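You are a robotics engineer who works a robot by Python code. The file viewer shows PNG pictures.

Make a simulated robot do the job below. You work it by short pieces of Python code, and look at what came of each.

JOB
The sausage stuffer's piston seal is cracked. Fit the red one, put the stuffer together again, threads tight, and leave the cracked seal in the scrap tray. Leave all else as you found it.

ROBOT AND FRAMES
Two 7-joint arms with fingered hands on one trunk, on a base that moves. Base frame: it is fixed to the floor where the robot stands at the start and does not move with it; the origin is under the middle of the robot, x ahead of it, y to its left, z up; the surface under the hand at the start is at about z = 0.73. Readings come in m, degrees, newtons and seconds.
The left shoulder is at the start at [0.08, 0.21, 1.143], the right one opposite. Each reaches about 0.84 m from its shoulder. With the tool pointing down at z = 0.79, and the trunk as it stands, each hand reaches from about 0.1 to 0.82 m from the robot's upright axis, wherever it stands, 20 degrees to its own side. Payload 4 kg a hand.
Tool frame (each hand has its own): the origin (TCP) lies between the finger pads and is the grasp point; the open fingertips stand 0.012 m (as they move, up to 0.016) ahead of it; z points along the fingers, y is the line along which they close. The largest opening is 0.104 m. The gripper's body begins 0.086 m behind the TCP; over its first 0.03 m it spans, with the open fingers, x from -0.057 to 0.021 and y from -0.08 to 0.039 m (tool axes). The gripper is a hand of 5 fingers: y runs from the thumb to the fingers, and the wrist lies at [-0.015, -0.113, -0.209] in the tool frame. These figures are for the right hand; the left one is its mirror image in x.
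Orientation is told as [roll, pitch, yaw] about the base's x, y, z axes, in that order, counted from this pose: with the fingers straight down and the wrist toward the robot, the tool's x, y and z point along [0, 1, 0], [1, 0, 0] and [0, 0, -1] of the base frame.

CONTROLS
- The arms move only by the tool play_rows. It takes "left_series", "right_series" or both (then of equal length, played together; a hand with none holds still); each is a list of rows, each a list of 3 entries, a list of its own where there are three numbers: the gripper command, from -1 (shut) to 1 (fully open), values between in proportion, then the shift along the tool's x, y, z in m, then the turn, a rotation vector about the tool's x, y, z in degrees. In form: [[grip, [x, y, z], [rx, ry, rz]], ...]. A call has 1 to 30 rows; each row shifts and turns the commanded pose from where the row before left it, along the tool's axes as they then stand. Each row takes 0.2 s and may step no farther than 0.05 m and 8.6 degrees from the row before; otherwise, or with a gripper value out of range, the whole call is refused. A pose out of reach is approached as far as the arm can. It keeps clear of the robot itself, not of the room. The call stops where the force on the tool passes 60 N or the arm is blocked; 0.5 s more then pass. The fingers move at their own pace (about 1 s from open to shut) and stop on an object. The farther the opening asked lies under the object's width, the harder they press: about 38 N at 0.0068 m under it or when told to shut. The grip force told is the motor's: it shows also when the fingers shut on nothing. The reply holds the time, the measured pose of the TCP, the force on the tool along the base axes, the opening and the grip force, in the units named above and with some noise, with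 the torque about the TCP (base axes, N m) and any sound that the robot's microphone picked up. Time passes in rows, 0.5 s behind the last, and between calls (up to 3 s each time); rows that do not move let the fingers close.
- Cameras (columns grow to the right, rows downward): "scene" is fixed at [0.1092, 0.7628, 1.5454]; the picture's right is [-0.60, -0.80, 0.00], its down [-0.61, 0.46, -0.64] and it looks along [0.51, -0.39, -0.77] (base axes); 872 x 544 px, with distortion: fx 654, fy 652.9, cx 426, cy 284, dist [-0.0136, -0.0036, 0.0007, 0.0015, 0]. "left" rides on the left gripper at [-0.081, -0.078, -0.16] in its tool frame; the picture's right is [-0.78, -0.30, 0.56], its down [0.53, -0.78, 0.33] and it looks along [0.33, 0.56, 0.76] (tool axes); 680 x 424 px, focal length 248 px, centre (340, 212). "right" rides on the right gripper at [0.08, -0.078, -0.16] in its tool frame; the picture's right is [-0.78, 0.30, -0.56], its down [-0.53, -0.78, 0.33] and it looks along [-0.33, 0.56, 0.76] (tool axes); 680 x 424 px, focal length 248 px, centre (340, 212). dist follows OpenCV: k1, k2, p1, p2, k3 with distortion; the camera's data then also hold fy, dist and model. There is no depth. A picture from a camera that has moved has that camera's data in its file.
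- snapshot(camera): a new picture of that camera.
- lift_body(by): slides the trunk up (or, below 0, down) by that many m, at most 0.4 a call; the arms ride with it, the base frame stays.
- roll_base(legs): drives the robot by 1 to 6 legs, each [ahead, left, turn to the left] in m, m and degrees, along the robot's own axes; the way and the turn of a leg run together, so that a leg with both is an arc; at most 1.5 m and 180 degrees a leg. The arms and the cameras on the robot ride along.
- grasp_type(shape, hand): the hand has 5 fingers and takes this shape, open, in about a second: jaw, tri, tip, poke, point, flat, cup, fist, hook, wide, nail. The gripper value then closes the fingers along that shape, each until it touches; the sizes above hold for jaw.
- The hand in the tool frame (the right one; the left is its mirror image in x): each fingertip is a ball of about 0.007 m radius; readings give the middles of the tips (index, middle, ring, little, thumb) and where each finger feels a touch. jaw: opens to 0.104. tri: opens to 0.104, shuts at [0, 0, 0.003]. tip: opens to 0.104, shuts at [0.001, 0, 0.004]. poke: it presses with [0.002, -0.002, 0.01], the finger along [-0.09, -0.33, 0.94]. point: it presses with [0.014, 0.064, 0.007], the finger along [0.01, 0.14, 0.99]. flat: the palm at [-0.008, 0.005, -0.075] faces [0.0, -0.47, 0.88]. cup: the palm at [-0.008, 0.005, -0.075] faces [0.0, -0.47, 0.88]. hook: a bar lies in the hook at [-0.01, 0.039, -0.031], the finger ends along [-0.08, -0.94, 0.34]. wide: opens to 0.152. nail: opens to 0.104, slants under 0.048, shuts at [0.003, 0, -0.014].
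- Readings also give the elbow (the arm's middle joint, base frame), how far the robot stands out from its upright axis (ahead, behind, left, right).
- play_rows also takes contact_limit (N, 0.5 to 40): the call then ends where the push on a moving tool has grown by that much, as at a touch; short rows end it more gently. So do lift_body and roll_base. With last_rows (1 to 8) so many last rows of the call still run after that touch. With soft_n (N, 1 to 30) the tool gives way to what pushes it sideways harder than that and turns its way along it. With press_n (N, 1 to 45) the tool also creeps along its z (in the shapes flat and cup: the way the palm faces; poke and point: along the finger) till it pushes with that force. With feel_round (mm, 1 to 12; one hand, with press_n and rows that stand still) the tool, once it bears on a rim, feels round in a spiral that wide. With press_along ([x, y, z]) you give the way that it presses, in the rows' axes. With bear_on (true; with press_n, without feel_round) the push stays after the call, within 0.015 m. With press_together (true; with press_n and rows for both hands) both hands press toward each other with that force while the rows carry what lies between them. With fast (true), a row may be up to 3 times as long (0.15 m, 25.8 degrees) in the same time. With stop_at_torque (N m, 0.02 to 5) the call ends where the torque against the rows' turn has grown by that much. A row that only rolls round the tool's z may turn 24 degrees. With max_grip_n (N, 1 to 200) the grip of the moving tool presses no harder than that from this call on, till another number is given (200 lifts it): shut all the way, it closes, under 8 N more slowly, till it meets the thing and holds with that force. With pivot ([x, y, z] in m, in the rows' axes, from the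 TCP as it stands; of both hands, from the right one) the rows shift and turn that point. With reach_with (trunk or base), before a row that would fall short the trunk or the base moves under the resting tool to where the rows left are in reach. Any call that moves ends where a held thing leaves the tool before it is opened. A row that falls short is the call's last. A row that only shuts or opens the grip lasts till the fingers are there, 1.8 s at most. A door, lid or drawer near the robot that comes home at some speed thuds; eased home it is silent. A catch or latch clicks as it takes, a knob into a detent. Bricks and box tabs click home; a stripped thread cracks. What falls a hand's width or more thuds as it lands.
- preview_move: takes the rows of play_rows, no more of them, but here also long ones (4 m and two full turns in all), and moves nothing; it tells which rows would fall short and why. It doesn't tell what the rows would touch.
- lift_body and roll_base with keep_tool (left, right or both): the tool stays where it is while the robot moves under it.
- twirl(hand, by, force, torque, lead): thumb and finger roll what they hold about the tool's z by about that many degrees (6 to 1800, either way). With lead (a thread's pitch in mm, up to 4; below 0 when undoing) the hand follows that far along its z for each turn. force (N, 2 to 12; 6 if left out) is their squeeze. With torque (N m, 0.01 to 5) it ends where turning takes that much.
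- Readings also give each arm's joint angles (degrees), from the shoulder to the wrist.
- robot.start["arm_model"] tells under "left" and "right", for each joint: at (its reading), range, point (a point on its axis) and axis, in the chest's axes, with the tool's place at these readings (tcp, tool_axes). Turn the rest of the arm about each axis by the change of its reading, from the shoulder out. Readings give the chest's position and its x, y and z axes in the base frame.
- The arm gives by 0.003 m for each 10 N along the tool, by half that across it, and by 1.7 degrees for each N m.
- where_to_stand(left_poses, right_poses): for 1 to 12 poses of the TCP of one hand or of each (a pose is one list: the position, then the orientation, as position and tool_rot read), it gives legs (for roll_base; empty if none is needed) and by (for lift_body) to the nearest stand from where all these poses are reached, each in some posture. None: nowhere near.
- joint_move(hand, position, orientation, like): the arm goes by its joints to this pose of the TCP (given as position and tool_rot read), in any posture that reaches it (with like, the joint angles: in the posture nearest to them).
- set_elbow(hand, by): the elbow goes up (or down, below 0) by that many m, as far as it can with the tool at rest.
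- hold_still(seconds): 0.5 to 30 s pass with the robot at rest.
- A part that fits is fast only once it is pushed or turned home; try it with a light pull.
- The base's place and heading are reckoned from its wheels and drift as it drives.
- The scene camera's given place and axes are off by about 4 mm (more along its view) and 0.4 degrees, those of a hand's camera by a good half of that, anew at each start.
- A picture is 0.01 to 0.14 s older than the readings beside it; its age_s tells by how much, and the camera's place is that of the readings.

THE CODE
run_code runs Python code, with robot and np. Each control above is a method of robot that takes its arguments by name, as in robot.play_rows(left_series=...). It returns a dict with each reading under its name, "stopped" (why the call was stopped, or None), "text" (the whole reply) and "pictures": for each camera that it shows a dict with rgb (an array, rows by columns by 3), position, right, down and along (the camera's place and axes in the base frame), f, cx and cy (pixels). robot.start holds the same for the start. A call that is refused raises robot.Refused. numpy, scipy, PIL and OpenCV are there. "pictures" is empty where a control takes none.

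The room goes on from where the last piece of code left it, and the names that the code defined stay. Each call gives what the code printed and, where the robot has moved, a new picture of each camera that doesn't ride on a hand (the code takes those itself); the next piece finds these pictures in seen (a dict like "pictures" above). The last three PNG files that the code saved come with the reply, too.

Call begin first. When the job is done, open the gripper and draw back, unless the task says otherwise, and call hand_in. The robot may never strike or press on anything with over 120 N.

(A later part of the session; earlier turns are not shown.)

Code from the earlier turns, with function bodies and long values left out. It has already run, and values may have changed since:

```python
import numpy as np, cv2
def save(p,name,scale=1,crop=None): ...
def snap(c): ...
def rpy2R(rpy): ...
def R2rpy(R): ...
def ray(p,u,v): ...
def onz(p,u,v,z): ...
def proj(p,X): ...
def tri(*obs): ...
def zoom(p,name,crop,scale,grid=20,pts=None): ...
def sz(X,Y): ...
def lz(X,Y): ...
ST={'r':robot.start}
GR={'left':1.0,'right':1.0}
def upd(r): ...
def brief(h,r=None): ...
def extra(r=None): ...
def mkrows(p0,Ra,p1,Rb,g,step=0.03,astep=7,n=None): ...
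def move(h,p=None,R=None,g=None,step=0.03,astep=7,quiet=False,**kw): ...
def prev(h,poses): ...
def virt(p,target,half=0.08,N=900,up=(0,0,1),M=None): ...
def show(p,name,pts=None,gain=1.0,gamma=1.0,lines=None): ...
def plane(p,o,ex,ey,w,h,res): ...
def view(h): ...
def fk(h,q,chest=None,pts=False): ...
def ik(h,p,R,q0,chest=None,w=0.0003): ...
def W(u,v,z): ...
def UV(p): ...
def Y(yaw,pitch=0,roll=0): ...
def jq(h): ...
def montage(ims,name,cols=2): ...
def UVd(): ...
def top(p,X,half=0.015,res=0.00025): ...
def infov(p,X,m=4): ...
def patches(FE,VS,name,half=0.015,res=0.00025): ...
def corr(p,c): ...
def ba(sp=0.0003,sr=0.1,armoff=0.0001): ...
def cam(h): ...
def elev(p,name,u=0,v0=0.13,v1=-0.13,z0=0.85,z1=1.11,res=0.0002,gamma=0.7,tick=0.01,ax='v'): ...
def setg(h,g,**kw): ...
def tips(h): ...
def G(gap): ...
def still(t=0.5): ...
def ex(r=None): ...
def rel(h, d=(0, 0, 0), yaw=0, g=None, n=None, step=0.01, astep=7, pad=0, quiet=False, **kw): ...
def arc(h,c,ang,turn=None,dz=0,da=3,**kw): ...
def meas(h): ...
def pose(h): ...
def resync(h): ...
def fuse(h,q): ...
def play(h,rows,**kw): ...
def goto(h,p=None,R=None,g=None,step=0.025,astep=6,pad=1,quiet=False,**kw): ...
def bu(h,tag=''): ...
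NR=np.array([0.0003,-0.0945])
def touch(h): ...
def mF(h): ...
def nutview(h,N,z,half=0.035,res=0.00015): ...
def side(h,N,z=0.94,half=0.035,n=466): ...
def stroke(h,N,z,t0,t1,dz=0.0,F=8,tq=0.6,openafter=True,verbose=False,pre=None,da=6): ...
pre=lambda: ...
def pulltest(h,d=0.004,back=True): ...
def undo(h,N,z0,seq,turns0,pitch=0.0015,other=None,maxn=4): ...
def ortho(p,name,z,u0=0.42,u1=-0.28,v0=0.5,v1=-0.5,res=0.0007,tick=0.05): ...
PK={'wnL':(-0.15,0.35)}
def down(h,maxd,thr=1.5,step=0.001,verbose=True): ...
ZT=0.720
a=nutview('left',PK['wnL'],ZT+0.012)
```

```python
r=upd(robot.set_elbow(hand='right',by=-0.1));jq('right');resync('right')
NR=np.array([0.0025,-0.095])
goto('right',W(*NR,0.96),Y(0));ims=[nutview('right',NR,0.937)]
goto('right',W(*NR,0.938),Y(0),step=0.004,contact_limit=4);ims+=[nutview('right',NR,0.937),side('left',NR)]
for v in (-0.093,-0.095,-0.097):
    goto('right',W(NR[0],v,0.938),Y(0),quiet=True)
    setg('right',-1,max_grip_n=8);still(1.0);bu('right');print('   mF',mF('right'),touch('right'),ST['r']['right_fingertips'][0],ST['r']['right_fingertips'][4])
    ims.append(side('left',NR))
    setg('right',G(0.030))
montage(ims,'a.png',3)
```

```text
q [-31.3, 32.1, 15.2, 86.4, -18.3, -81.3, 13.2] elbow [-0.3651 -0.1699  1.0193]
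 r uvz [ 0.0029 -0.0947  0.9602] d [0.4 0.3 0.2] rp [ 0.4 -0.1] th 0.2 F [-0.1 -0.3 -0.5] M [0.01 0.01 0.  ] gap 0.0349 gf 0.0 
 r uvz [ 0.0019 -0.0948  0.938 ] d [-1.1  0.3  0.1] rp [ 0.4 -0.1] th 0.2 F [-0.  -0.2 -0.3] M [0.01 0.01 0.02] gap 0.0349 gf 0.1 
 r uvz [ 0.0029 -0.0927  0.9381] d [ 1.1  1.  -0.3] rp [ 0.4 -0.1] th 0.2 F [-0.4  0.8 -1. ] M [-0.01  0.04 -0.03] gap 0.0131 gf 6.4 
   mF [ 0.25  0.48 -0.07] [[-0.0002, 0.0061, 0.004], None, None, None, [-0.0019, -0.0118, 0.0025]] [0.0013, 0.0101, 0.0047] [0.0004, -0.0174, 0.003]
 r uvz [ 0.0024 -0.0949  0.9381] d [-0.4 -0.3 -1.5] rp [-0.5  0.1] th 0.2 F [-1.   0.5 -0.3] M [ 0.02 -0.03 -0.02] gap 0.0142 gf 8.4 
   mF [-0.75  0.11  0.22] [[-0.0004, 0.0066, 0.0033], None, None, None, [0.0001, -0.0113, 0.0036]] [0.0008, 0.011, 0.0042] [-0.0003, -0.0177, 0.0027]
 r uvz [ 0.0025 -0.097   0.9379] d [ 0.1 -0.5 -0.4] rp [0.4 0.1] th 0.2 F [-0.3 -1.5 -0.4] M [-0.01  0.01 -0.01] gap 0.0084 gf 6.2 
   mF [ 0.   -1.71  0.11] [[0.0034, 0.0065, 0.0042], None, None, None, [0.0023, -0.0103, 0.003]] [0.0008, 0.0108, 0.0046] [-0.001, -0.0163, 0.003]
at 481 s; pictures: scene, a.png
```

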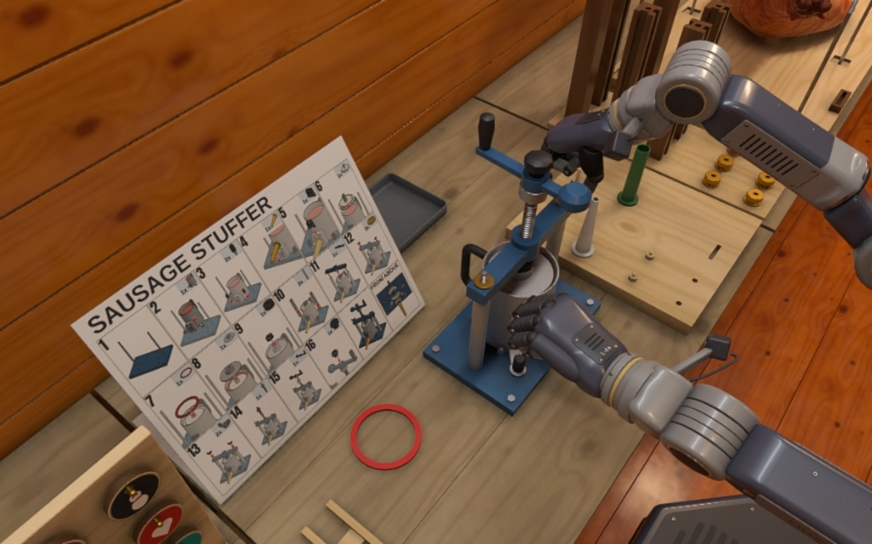

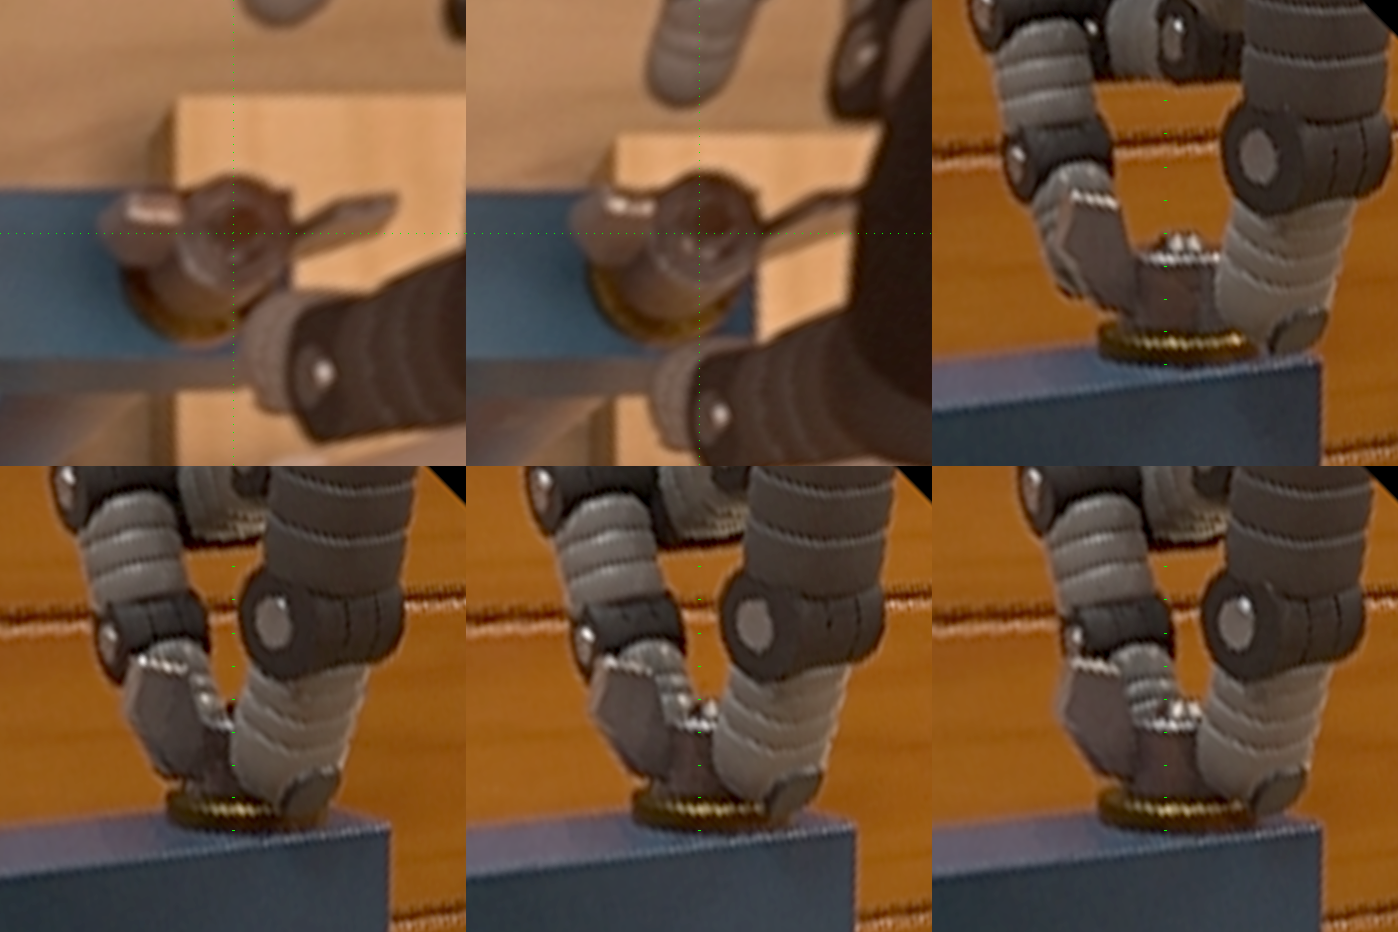

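```python
NR=np.array([0.001,-0.0943]);h='right'
goto(h,W(*NR,0.9375),Y(-25),g=G(0.052),astep=4,contact_limit=4);jq(h)
setg(h,G(0.028));setg(h,-1,max_grip_n=10);bu(h);print(touch(h));ims=[]
for i in range(7):
    r=rel(h,(0,0,0.0001),yaw=20,astep=5,stop_at_torque=0.6,quiet=True);bu(h);print('   ',touch(h))
    if i in (0,2,4,6): ims.append(nutview(h,NR,0.946))
    if r['stopped']:break
jq(h)
setg(h,G(0.052));ims.append(nutview(h,NR,0.946));ims.append(side('left',NR))
montage(ims,'a.png',3)
```

```text
r uvz [ 0.0012 -0.0942  0.9376] d [0.6 0.6 0.5] rp [0. 0.] th -25.2 F [0.3 0.2 0.8] M [-0.    0.02  0.01] gap 0.0501 gf 0.0 
  q [-36.7, 33.8, 15.3, 77.9, -34.9, -83.6, 42.9] elbow [-0.368  -0.1586  1.0248]
 r uvz [ 0.0012 -0.0942  0.9376] d [-0.1 -1.3  0.3] rp [-0.1  0.1] th -25.0 F [-0.2 -0.7 -0.5] M [-0.01 -0.06  0.01] gap 0.0133 gf 10.2 
[[0.0015, 0.0067, 0.0038], None, None, None, [0.0003, -0.0099, 0.0027]]
 r uvz [ 0.0011 -0.0941  0.9374] d [-0.2  0.2 -1.2] rp [-0.2  0. ] th -5.4 F [ 0.1 -0.8  0.7] M [ 0.    0.01 -0.06] gap 0.0129 gf 9.9 
    [[0.0018, 0.0087, 0.0043], None, None, None, [0.002, -0.0092, 0.0026]]
 r uvz [ 0.001  -0.094   0.9373] d [-0.3  0.5 -1. ] rp [-0.3  0. ] th 14.6 F [-0.3  0.5 -0.4] M [-0.01 -0.02 -0.01] gap 0.0123 gf 10.3 
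    [[0.0019, 0.0078, 0.0042], None, None, None, [0.0006, -0.0088, 0.0031]]
 r uvz [ 0.0009 -0.0939  0.9372] d [-0.6  0.5 -0.9] rp [ 0.  -0.2] th 34.9 F [-0.6  0.9 -0.5] M [ 0.   -0.02 -0.03] gap 0.012 gf 10.1 
    [[0.0014, 0.0079, 0.0044], None, None, None, [-0.0004, -0.0091, 0.0027]]
 r uvz [ 0.0007 -0.0939  0.937 ] d [-1.  -0.2 -1.2] rp [ 0.  -0.3] th 54.7 F [-1.4  0.5  0.7] M [-0.02  0.03 -0.06] gap 0.012 gf 10.0 
    [[0.0018, 0.0083, 0.004], None, None, None, [-0.0003, -0.0089, 0.002]]
 r uvz [ 0.0006 -0.094   0.9369] d [-0.9 -0.4 -1. ] rp [ 0.  -0.3] th 74.9 F [-3.5  2.6  0. ] M [ 0.    0.02 -0.06] gap 0.012 gf 9.2 
    [[0.0009, 0.0083, 0.0043], None, None, None, [-0.0005, -0.0093, 0.0027]]
 r uvz [ 0.0007 -0.094   0.9373] d [-0.1  0.5  1. ] rp [ 0.1 -0.4] th 94.9 F [-2.4  1.2 -0.2] M [ 0.03  0.   -0.05] gap 0.0119 gf 9.9 
    [[0.0002, 0.008, 0.0038], None, None, None, [0.0002, -0.009, 0.003]]
 r uvz [ 0.0007 -0.0939  0.9375] d [-0.2  0.2  0.9] rp [-0.2 -0.5] th 115.0 F [-3.7  0.2  0.8] M [-0.   -0.02 -0.02] gap 0.0119 gf 10.2 
    [[0.001, 0.009, 0.0043], None, None, None, [0.0002, -0.0087, 0.0022]]
  q [-6.4, 59.5, 2.7, 32.9, 33.8, -103.6, -104.5] elbow [-0.2372 -0.2174  1.1133]
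at 496 s; pictures: scene, a.png
```

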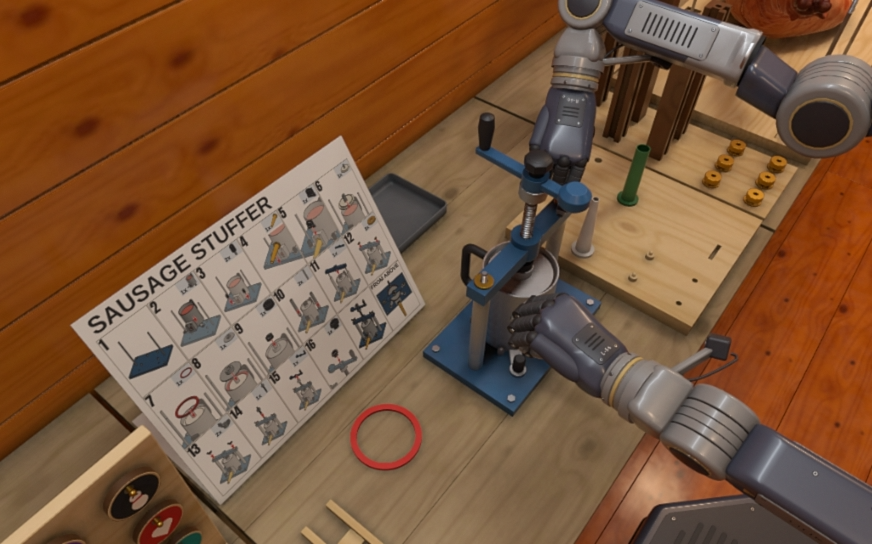

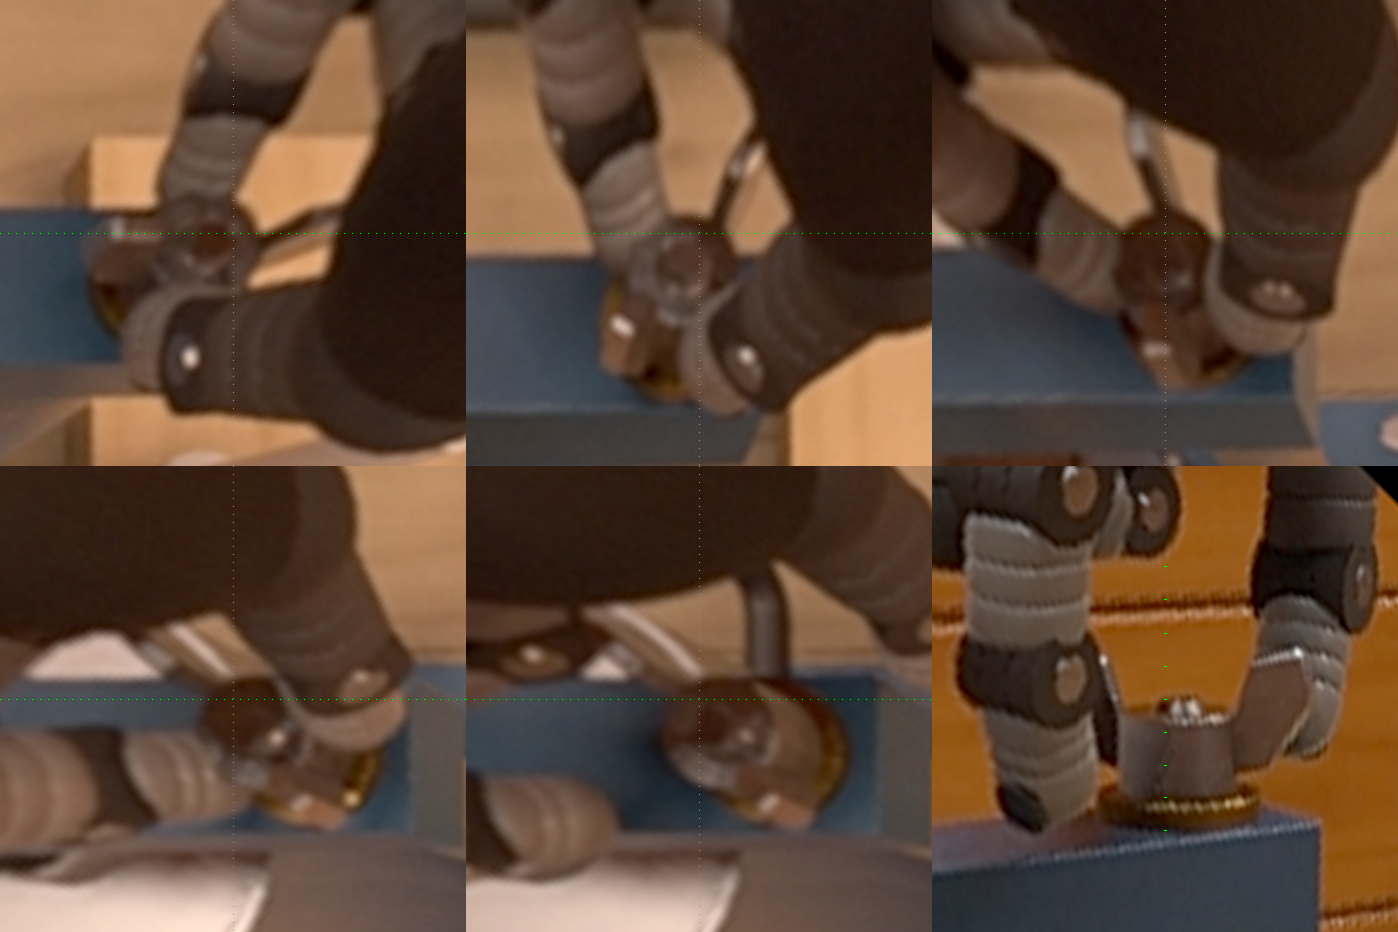

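```python
NR=np.array([0.0003,-0.094])
SEQR=[(-28,115,130/360),(55,115,50/360)]
def undo2(h,N,z0,seq,turns0,pitch=0.00125,other=None,maxn=4,test_from=3.5):
    ims=[];T=turns0;free=False
    for k in range(maxn):
        t0,t1,dT=seq[k%len(seq)]
        setg(h,G(0.052))
        ok=stroke(h,N,z0+T*pitch,t0,t1,dT*pitch,openafter=False,pre=(lambda: ims.append(nutview(h,N,0.946+T*pitch))))
        if not ok: break
        T+=dT
        if T>test_from:
            d=pulltest(h)
            if d<1.6 and ST['r'][h+'_gripper_force']>6:
                d=pulltest(h,0.003)
                if d<1.4: free=True;break
    ims.append(nutview(h,N,0.946+T*pitch))
    if other: ims.append(side(other,N))
    montage(ims,'a.png',4);print('turns',T,'free',free);return T,free
TR_,free=undo2('right',NR,0.9372,SEQR,0.375,other='left',maxn=6)
```

```text
-28>115 g0 0.0147 r uvz [ 0.0006 -0.0941  0.9376] d [-0.3 -0.4 -0.2] rp [0. 0.] th 115.0 F [-2.2  1.4  2.2] M [-0.02  0.01 -0.06] gap 0.0149 gf 8.0 
    mF [-1.8   1.36  1.39] 
55>115 g0 0.0146 r uvz [ 0.0008 -0.0945  0.9377] d [ 0.3 -0.2 -0.5] rp [0.1 0. ] th 115.2 F [ 0.3  1.8 -0.3] M [-0.01  0.   -0.01] gap 0.0147 gf 8.1 
    mF [-0.06  2.38 -0.07] 
-28>115 g0 0.0122 r uvz [ 0.0003 -0.0938  0.9384] d [-0.7  0.4 -0.3] rp [0.2 0. ] th 115.0 F [-2.8  1.6  2. ] M [-0.   -0.01 -0.05] gap 0.0121 gf 8.1 
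    mF [-1.65  0.82  2.01] 
55>115 g0 0.0160 r uvz [ 0.0006 -0.0937  0.9383] d [-0.4  0.8 -0.1] rp [0.1 0.2] th 115.0 F [-0.1  2.5  2.5] M [ 0.02 -0.04 -0.08] gap 0.0156 gf 7.7 
    mF [0.31 1.96 1.77] 
-28>115 g0 0.0156 r uvz [ 0.0008 -0.0944  0.938 ] d [ 0.  -0.2 -0.4] rp [0.3 0.2] th 115.0 F [-0.9  0.3  1. ] M [ 0.01  0.01 -0.04] gap 0.0123 gf 8.2 
    mF [-1.14  0.83  1.35] 
55>115 g0 0.0123 r uvz [ 0.0003 -0.0945  0.9396] d [ 0.2 -0.1 -0.2] rp [ 0.1 -0.3] th 115.2 F [-0.3 -0.4  0.5] M [ 0.04  0.03 -0.02] gap 0.0131 gf 8.1 
    mF [-0.87  0.41  0.1 ] 
turns 1.875 free False
at 566 s; pictures: scene, a.png
```

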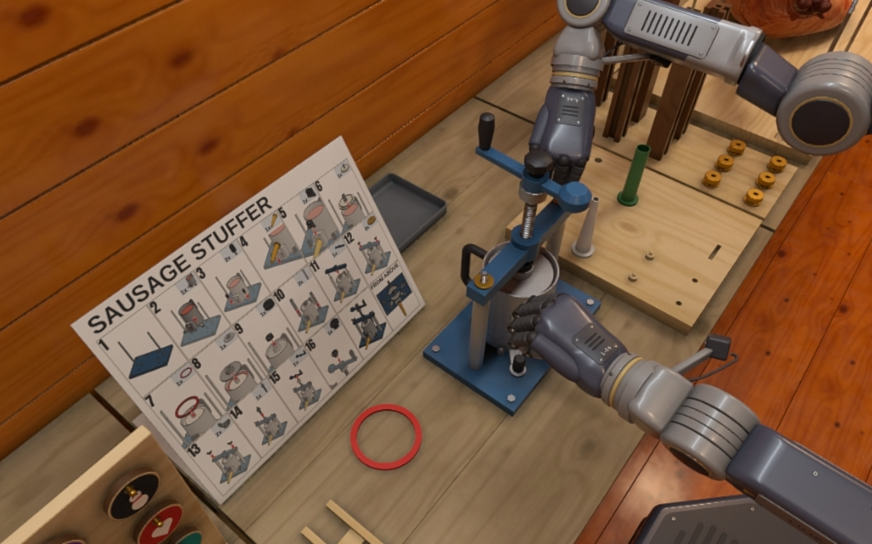

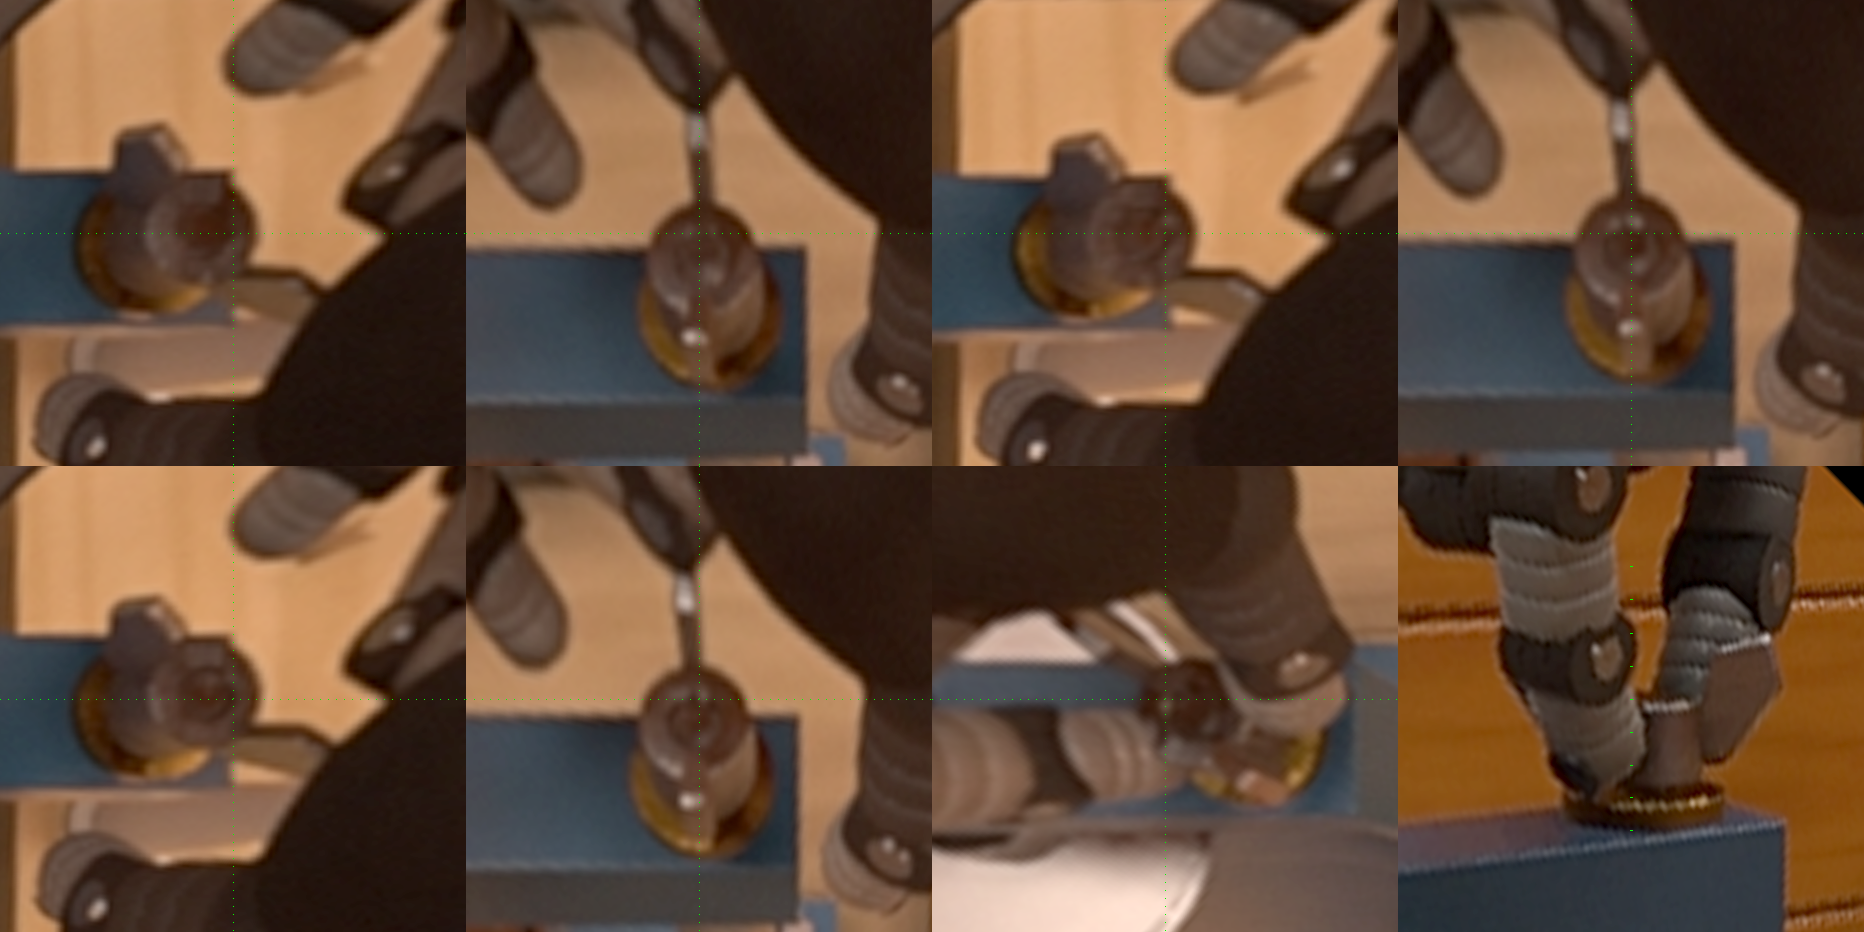

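```python
TR_,free=undo2('right',NR,0.9372,SEQR,1.875,other='left',maxn=10,test_from=3.7)
```

```text
-28>115 g0 0.0147 r uvz [ 0.0004 -0.0934  0.9393] d [-0.3  0.3 -0.2] rp [ 0.2 -0.2] th 115.0 F [-2.   0.5  0.7] M [ 0.03 -0.01 -0.02] gap 0.016 gf 7.8 
    mF [-1.47  0.44 -0.31] 
55>115 g0 0.0149 r uvz [-0.0004 -0.0945  0.9404] d [-0.5  0.1 -0. ] rp [-0.1 -0.1] th 114.8 F [0.3 2.  0.8] M [ 0.02 -0.03 -0.02] gap 0.0159 gf 3.8 
    mF [0.1  1.39 0.07] 
-28>115 g0 0.0136 r uvz [-0.0001 -0.0946  0.9407] d [-0.1  0.1  0.1] rp [ 0.1 -0.3] th 115.0 F [-0.2  1.6  1.5] M [ 0.   -0.02 -0.04] gap 0.0131 gf 8.6 
    mF [-0.44  1.76  2.24] 
55>115 g0 0.0114 r uvz [ 0.0009 -0.0935  0.9407] d [ 0.6  0.2 -0.1] rp [-0.2  0.1] th 115.0 F [-0.6 -2.2 -0.1] M [-0.01 -0.02 -0.06] gap 0.0113 gf 7.9 
    mF [ 0.03 -1.48  0.46] 
-28>115 g0 0.0110 r uvz [ 0.0002 -0.0934  0.9403] d [-0.9 -0.2 -0.1] rp [ 0.2 -0.2] th 115.0 F [-1.1 -1.5  1.9] M [-0.03  0.02 -0.04] gap 0.0092 gf 8.2 
    mF [-1.88  0.46  0.74] 
55>115 g0 0.0139 r uvz [-0.0001 -0.0942  0.941 ] d [-0.9  0.3 -0.4] rp [0.1 0.1] th 114.8 F [ 1.9  1.  -0.3] M [-0.   -0.01 -0.06] gap 0.0129 gf 8.3 
    mF [1.39 0.5  0.  ] 
-28>115 g0 0.0124 r uvz [-0.0007 -0.0938  0.9412] d [-0.3  0.2 -0.4] rp [ 0.  -0.3] th 115.2 F [-0.2  1.4  1.3] M [0.04 0.05 0.  ] gap 0.0116 gf 8.5 
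    mF [-1.34  1.44  0.56] 
   pull [-0.95  1.18  1.38] [-2.    1.03 -4.63] [[0.001, 0.0095, 0.0038], None, None, None, [-0.0006, -0.0084, 0.0028]]
55>115 g0 0.0099 r uvz [ 0.0008 -0.0938  0.9421] d [ 0.   1.5 -0.3] rp [0. 0.] th 115.2 F [ 0.6  3.3 -0.3] M [ 0.04 -0.01 -0.03] gap 0.0112 gf 7.6 
    mF [0.38 2.97 0.19] 
   pull [-0.1   3.69  0.1 ] [-0.42  2.46 -4.83] [[0.001, 0.008, 0.0038], None, None, None, [-0.0001, -0.0089, 0.0037]]
-28>115 g0 0.0112 r uvz [ 0.0011 -0.094   0.9422] d [-0.7 -0.3 -0.3] rp [ 0.3 -0.4] th 115.2 F [-3.8 -0.3  1.1] M [ 0.03 -0.02  0.03] gap 0.0118 gf 7.9 
    mF [-3.51  0.58  0.63] 
   pull [-3.59 -0.07  0.74] [-2.95  0.16 -1.33] [[0.0002, 0.0083, 0.0038], None, None, None, [0.0006, -0.0085, 0.0032]]
55>115 g0 0.0105 r uvz [ 0.0008 -0.0944  0.9433] d [ 0.4 -0.1  0.4] rp [0.3 0. ] th 114.8 F [-1.1  1.8 -0.2] M [ 0.06 -0.01 -0.01] gap 0.0106 gf 8.2 
    mF [-0.88  1.42 -0.1 ] 
   pull [-1.34  1.48  0.05] [-0.9   2.04 -1.28] [[-0.0001, 0.0072, 0.0038], None, None, None, [0.0009, -0.0084, 0.0032]]
   pull [-0.88  2.21 -1.38] [-0.96  1.88 -1.22] [[0.0, 0.007, 0.0048], None, None, None, [0.0016, -0.009, 0.0029]]
turns 4.375 free True
at 702 s; pictures: scene, a.png
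```

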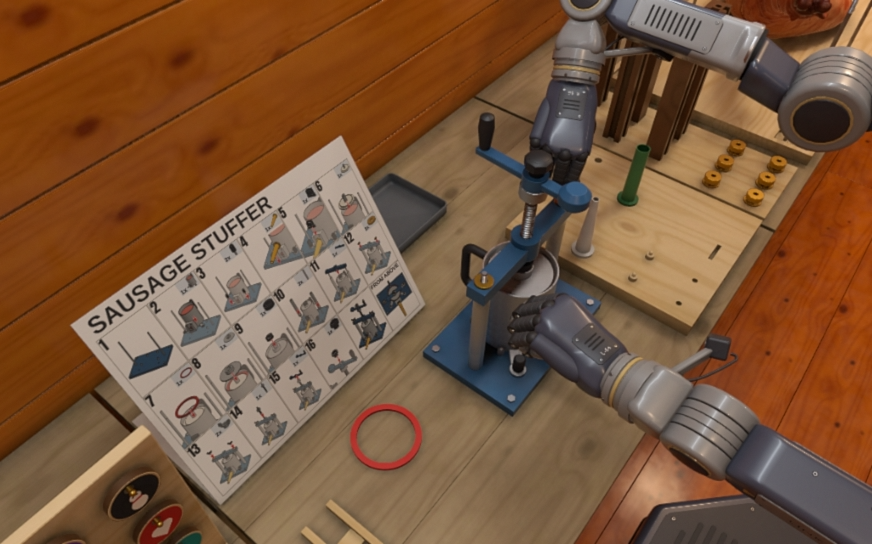

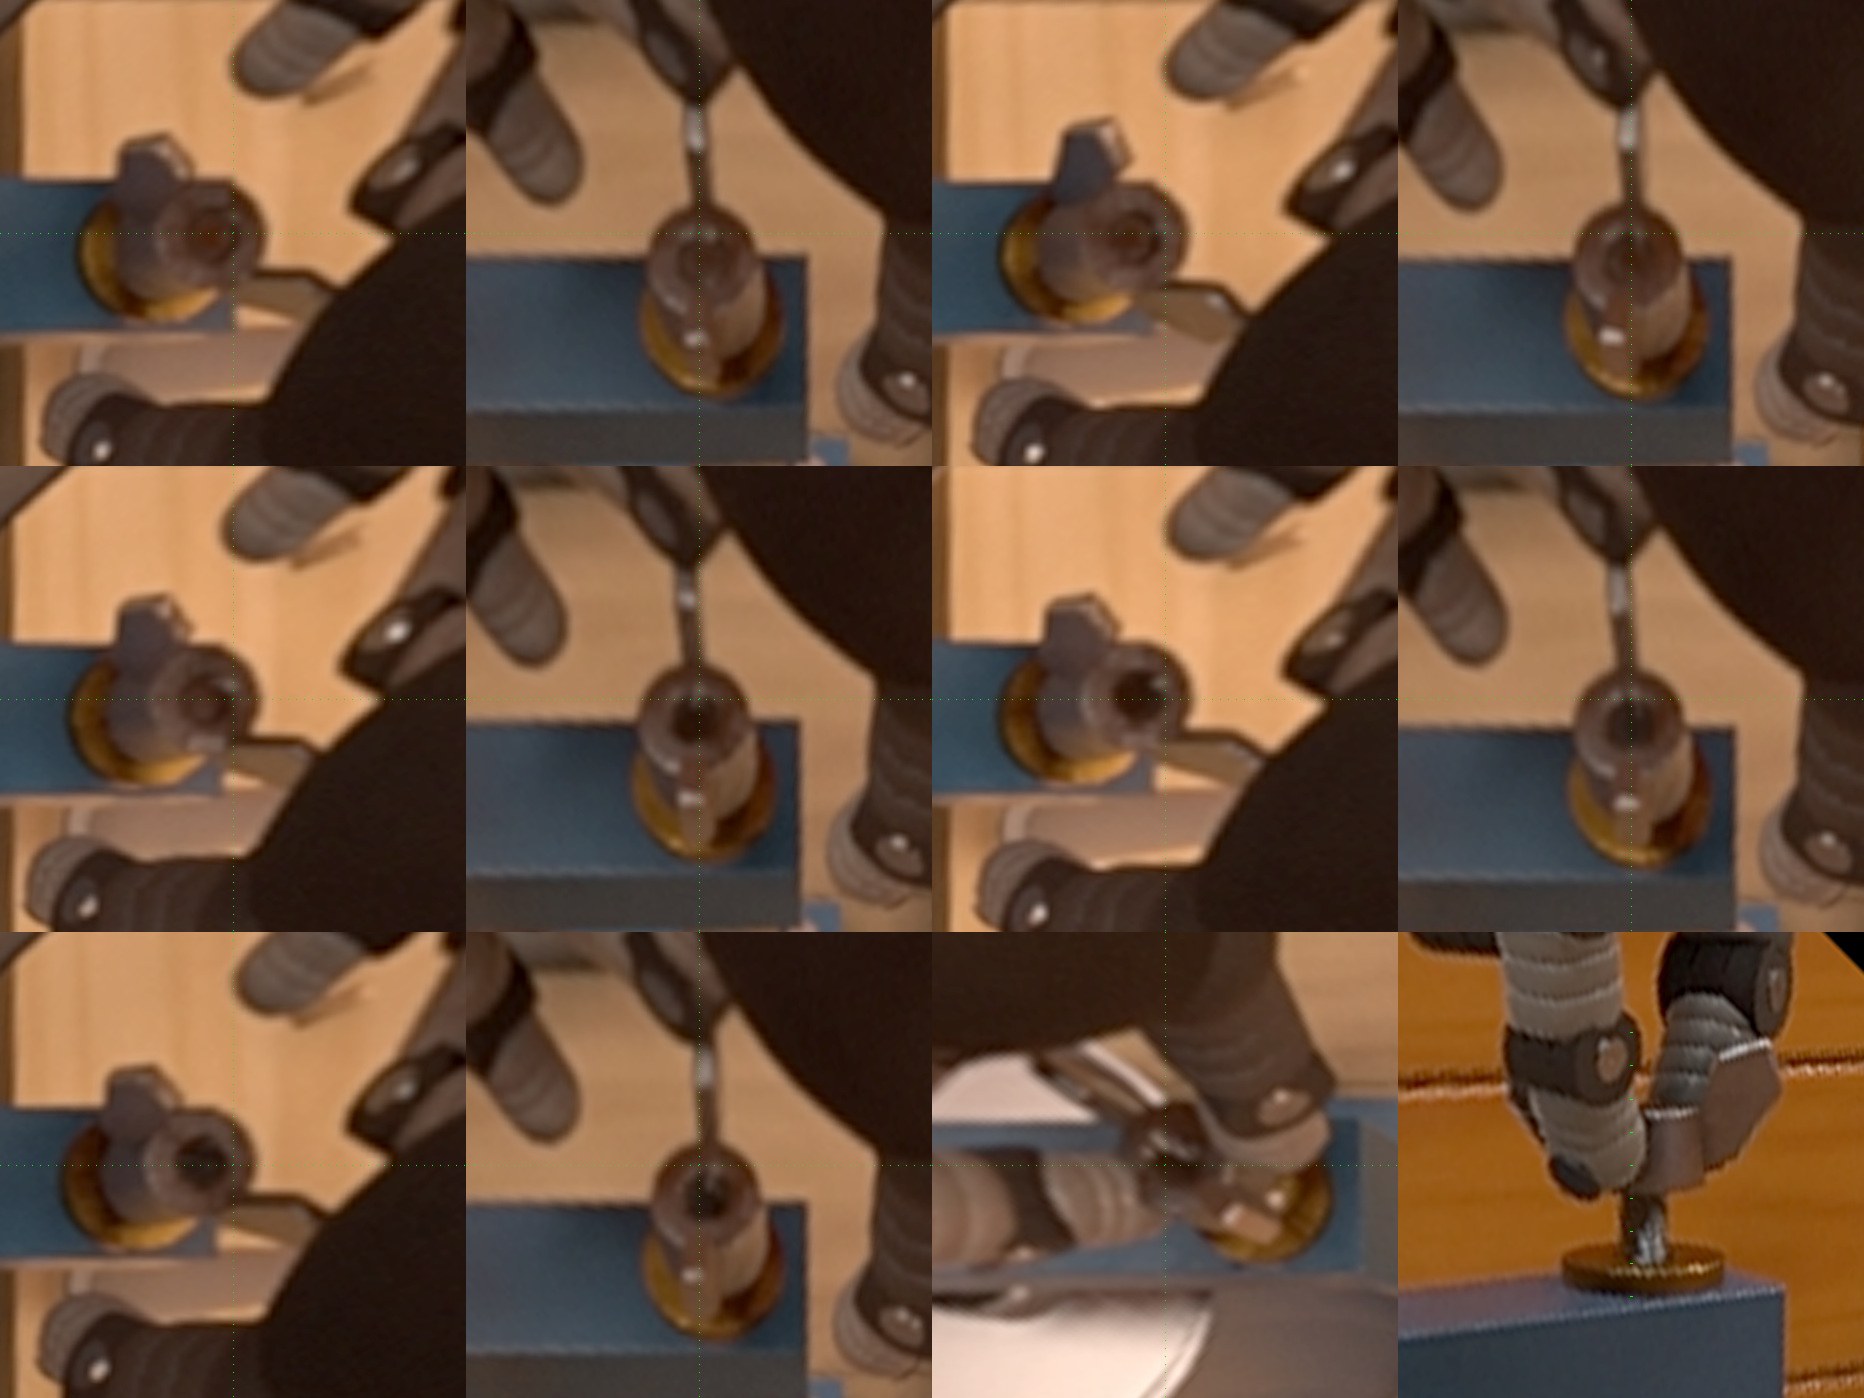

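```python
rel('right',(0,0,0.018),step=0.003)
i1=side('left',NR,0.95)
goto('left',W(-0.11,0.22,0.98),Y(-5,-10),quiet=True)
PK['wnR']=(-0.165,-0.088)
goto('right',W(-0.03,-0.13,0.975),Y(70),quiet=True)
goto('right',W(*PK['wnR'],0.93),Y(15),quiet=True)
goto('right',W(*PK['wnR'],0.76),Y(15),step=0.02,quiet=True);jq('right')
r=goto('right',W(*PK['wnR'],0.736),Y(15),step=0.003,contact_limit=2.5)
print(down('right',0.01,thr=2.0));bu('right')
montage([i1,nutview('right',PK['wnR'],0.732)],'a.png')
```

```text
r uvz [ 0.001  -0.0944  0.9681] d [0.3 0.7 0.3] rp [0.2 0. ] th 114.8 F [ 0.3 -0.3  0.3] M [-0.02  0.01  0.  ] gap 0.0103 gf 8.0 
  > right_touch: [[-0.0004, 0.007, 0.004], -, -, -, [0.0002, -0.0102, 0.0033]]
  q [-23.0, -7.0, -5.0, 89.4, -11.3, -46.6, 17.8] elbow [-0.535  -0.2734  0.9864]
 r uvz [-0.1653 -0.0881  0.7357] d [-0.7 -0.3 -0.7] rp [0.1 0.1] th 15.0 F [-0.1  0.1 -0.9] M [-0.01  0.01 -0.01] gap 0.0094 gf 7.6 
  > right_touch: [[0.0001, 0.0069, 0.0042], -, -, -, [0.0008, -0.0103, 0.0033]]
   z 0.7346 [ 0.09 -0.16 -0.29]
   z 0.7337 [ 0.15  0.6  -0.14]
   z 0.7326 [ 0.54  0.49 -0.29]
   z 0.7317 [-0.02  0.44  0.92]
   z 0.7308 [0.25 0.96 3.18]
True
 r uvz [-0.1654 -0.0883  0.7308] d [ 0.1 -0.4  2.1] rp [0. 0.] th 15.0 F [-0.3  0.1  3.6] M [ 0.02 -0.04  0.06] gap 0.0096 gf 8.0
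at 720 s; pictures: scene, a.png
```

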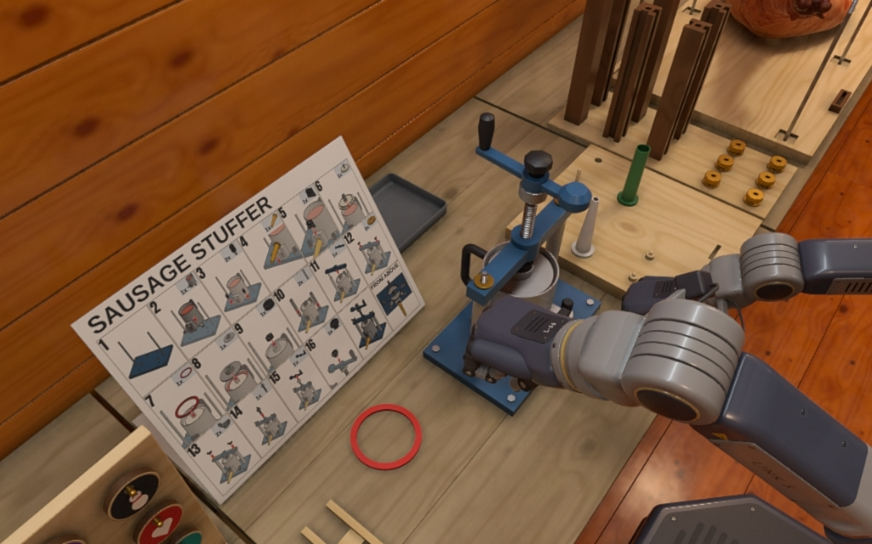

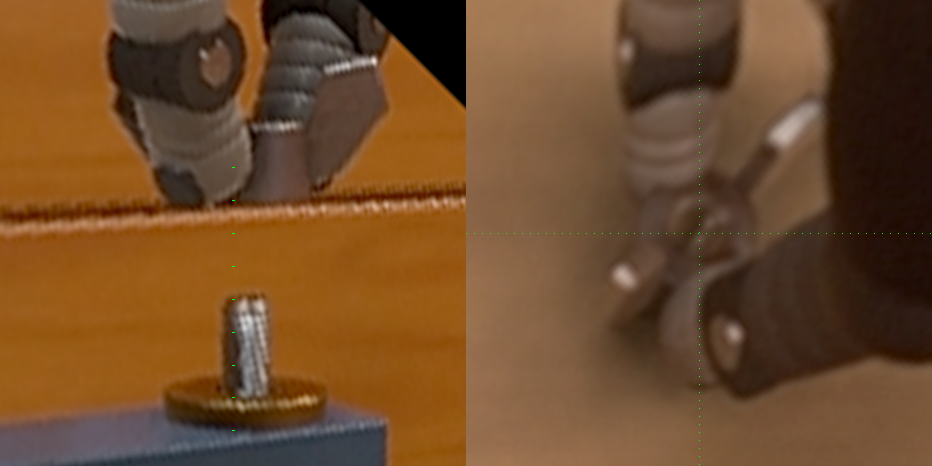

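```python
rel('right',(0,0,0.0008),n=1,quiet=True)
setg('right',G(0.03));setg('right',G(0.048))
rel('right',(0,0,0.04),step=0.008)
a=nutview('right',PK['wnR'],ZT+0.012)
goto('right',W(-0.12,-0.17,0.98),Y(10),quiet=True)
upd(robot.grasp_type(shape='tri',hand='right'));GR['right']=1
goto('right',W(-0.06,-0.14,1.11),Y(10),g=G(0.052),quiet=True)
goto('left',W(-0.10,0.15,0.99),Y(-8,-40),quiet=True)
goto('right',W(0,0,1.10),Y(10));jq('right')
r=upd(robot.set_elbow(hand='right',by=-0.1));jq('right');resync('right')
for z in (1.095,1.09,1.085): goto('right',W(0,0,z),Y(10),quiet=True)
b=nutview('right',(0,0),1.061)
montage([a,b],'a.png')
E=cam('left');elev(E,'b.png',z0=0.88,z1=1.14)
```

```text
r uvz [-0.1655 -0.0885  0.7715] d [-0.8 -0.3 -1. ] rp [0.  0.1] th 15.0 F [-0.5  1.2 -0.4] M [-0.02 -0.   -0.01] gap 0.0464 gf 0.0 
 r uvz [0.     0.0002 1.1002] d [0.1 0.3 0.2] rp [ 0.  -0.2] th 9.8 F [-0.7  0.2 -0.2] M [ 0.02  0.04 -0.02] gap 0.0523 gf 0.1 
  q [-29.0, 53.1, -1.3, 81.0, -11.5, -98.4, 15.4] elbow [-0.2851 -0.1401  1.0883]
  q [-29.0, 53.0, -1.3, 81.0, -11.5, -98.4, 15.4] elbow [-0.2857 -0.1392  1.0838]
at 736 s; pictures: scene, a.png, b.png
```

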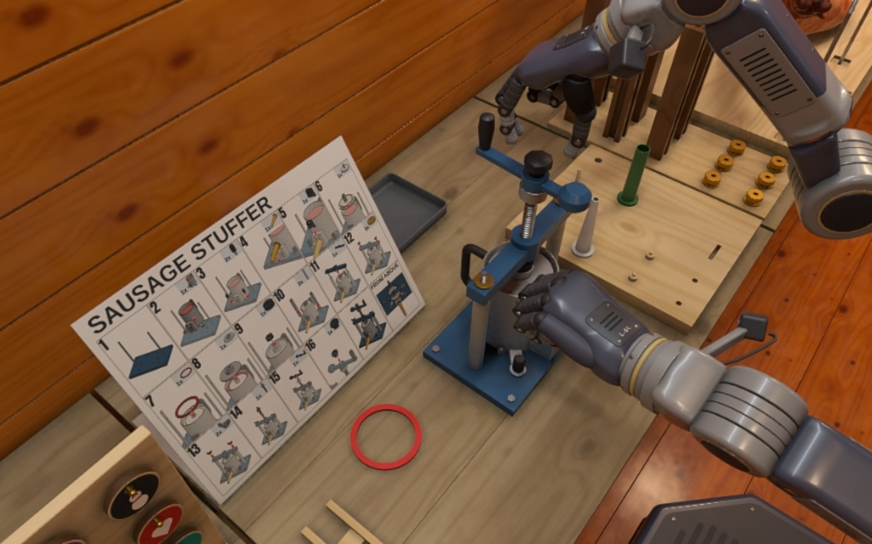

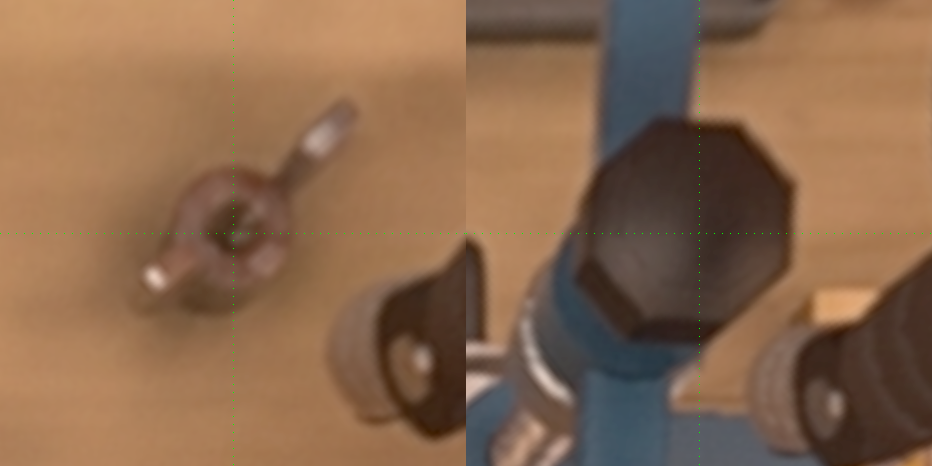

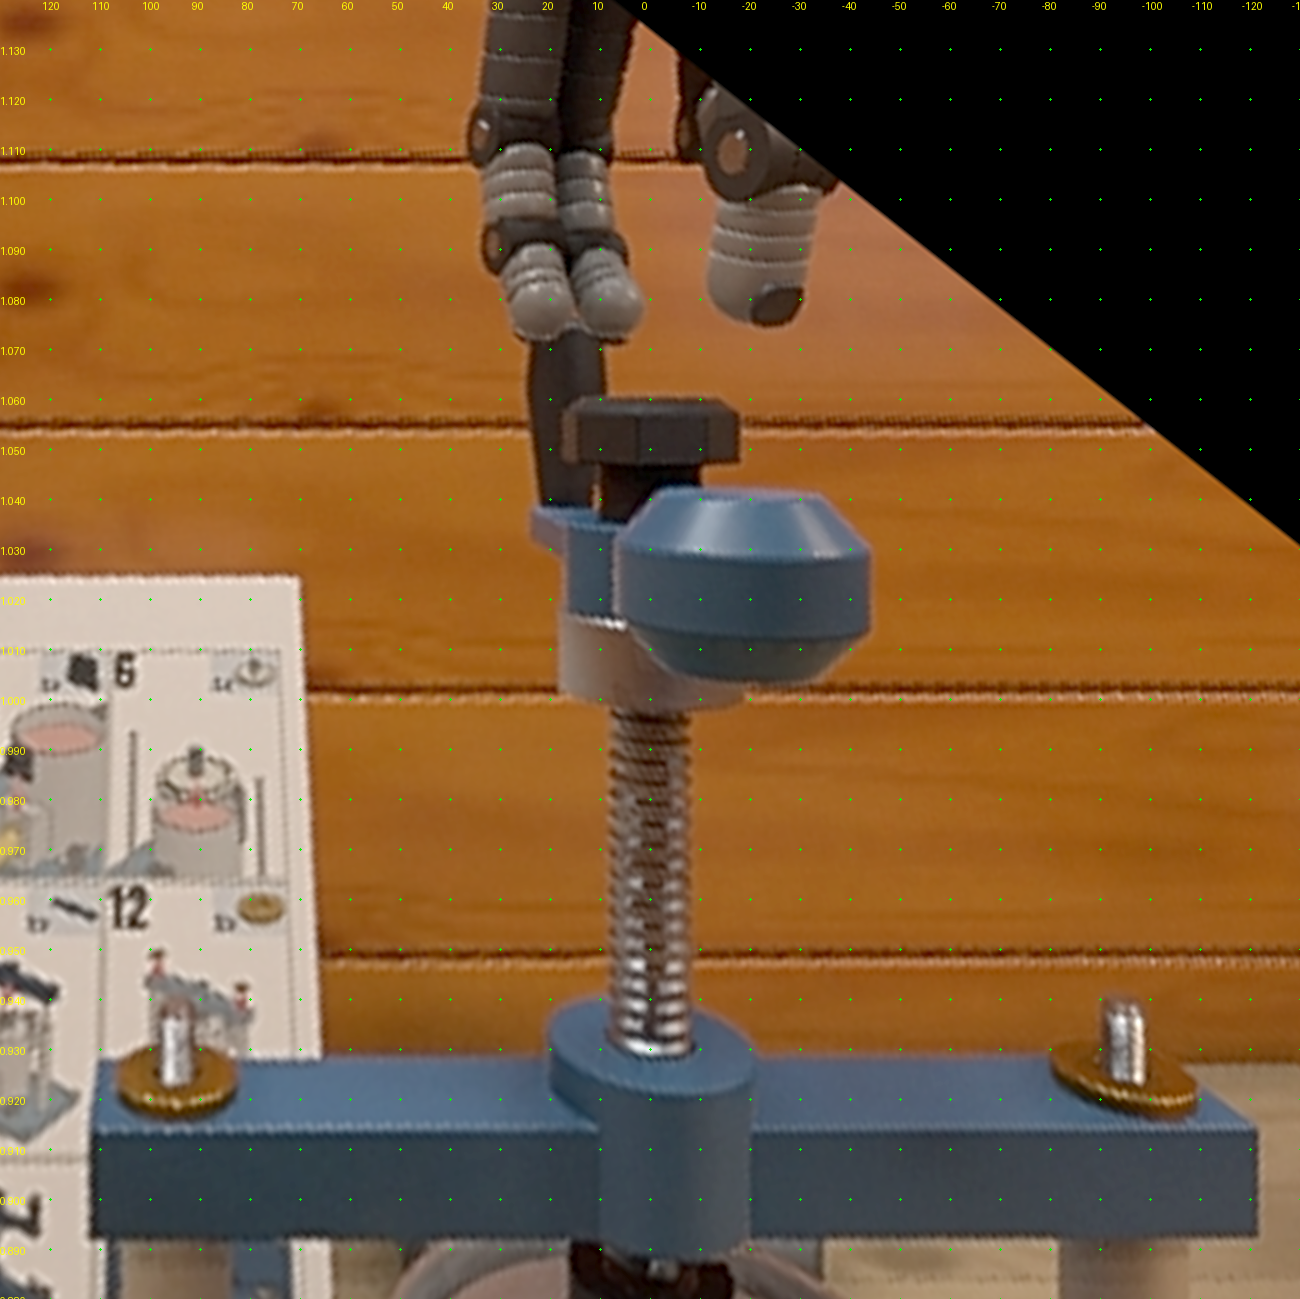

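```python
h='right'
goto(h,W(0.0005,0.0005,1.078),Y(0),g=G(0.042))
goto(h,W(0.0005,0.0005,1.047),Y(0),step=0.003,contact_limit=3)
still(0.6);F0=mF(h);print(F0)
setg(h,-1,max_grip_n=15);still(1);bu(h);print(mF(h),touch(h));tips(h)
E=cam('left');elev(E,'b.png',v0=0.06,v1=-0.06,z0=0.99,z1=1.10,res=0.00015)
show(virt(cam('right'),W(0,0,1.05),0.05,700),'a.png',gamma=0.7)
```

```text
r uvz [0.0006 0.0006 1.0781] d [0.4 0.4 0.5] rp [-0.1  0.3] th 0.1 F [ 0.5 -0.3  0.1] M [-0.02  0.    0.05] gap 0.0415 gf 0.1 
 r uvz [0.0004 0.0006 1.0469] d [-0.3  0.3 -0.4] rp [-0.1  0.3] th 0.1 F [-0.1 -0.2  0.6] M [ 0.02 -0.05 -0.03] gap 0.0429 gf 0.0 
[ 0.22  0.01 -0.04]
 r uvz [0.0004 0.0006 1.0469] d [-0.  -0.5 -0.9] rp [0.  0.1] th 0.1 F [ 0.2 -1.  -5.4] M [-0.05  0.01  0.04] gap 0.0237 gf 14.8 
[-0.27 -0.19 -5.36] [[0.008, 0.0176, -0.0023], [-0.0055, 0.0166, 0.0059], None, None, [0.0009, -0.0148, -0.0022]]
  tips [[0.0084, 0.0177, 0.0028], [-0.0102, 0.0187, 0.0035], [-0.0254, -0.0052, -0.0642], [-0.0366, -0.0064, -0.0705], [0.0004, -0.018, 0.0024]] gap 0.0237
at 743 s; pictures: scene, b.png, a.png
```

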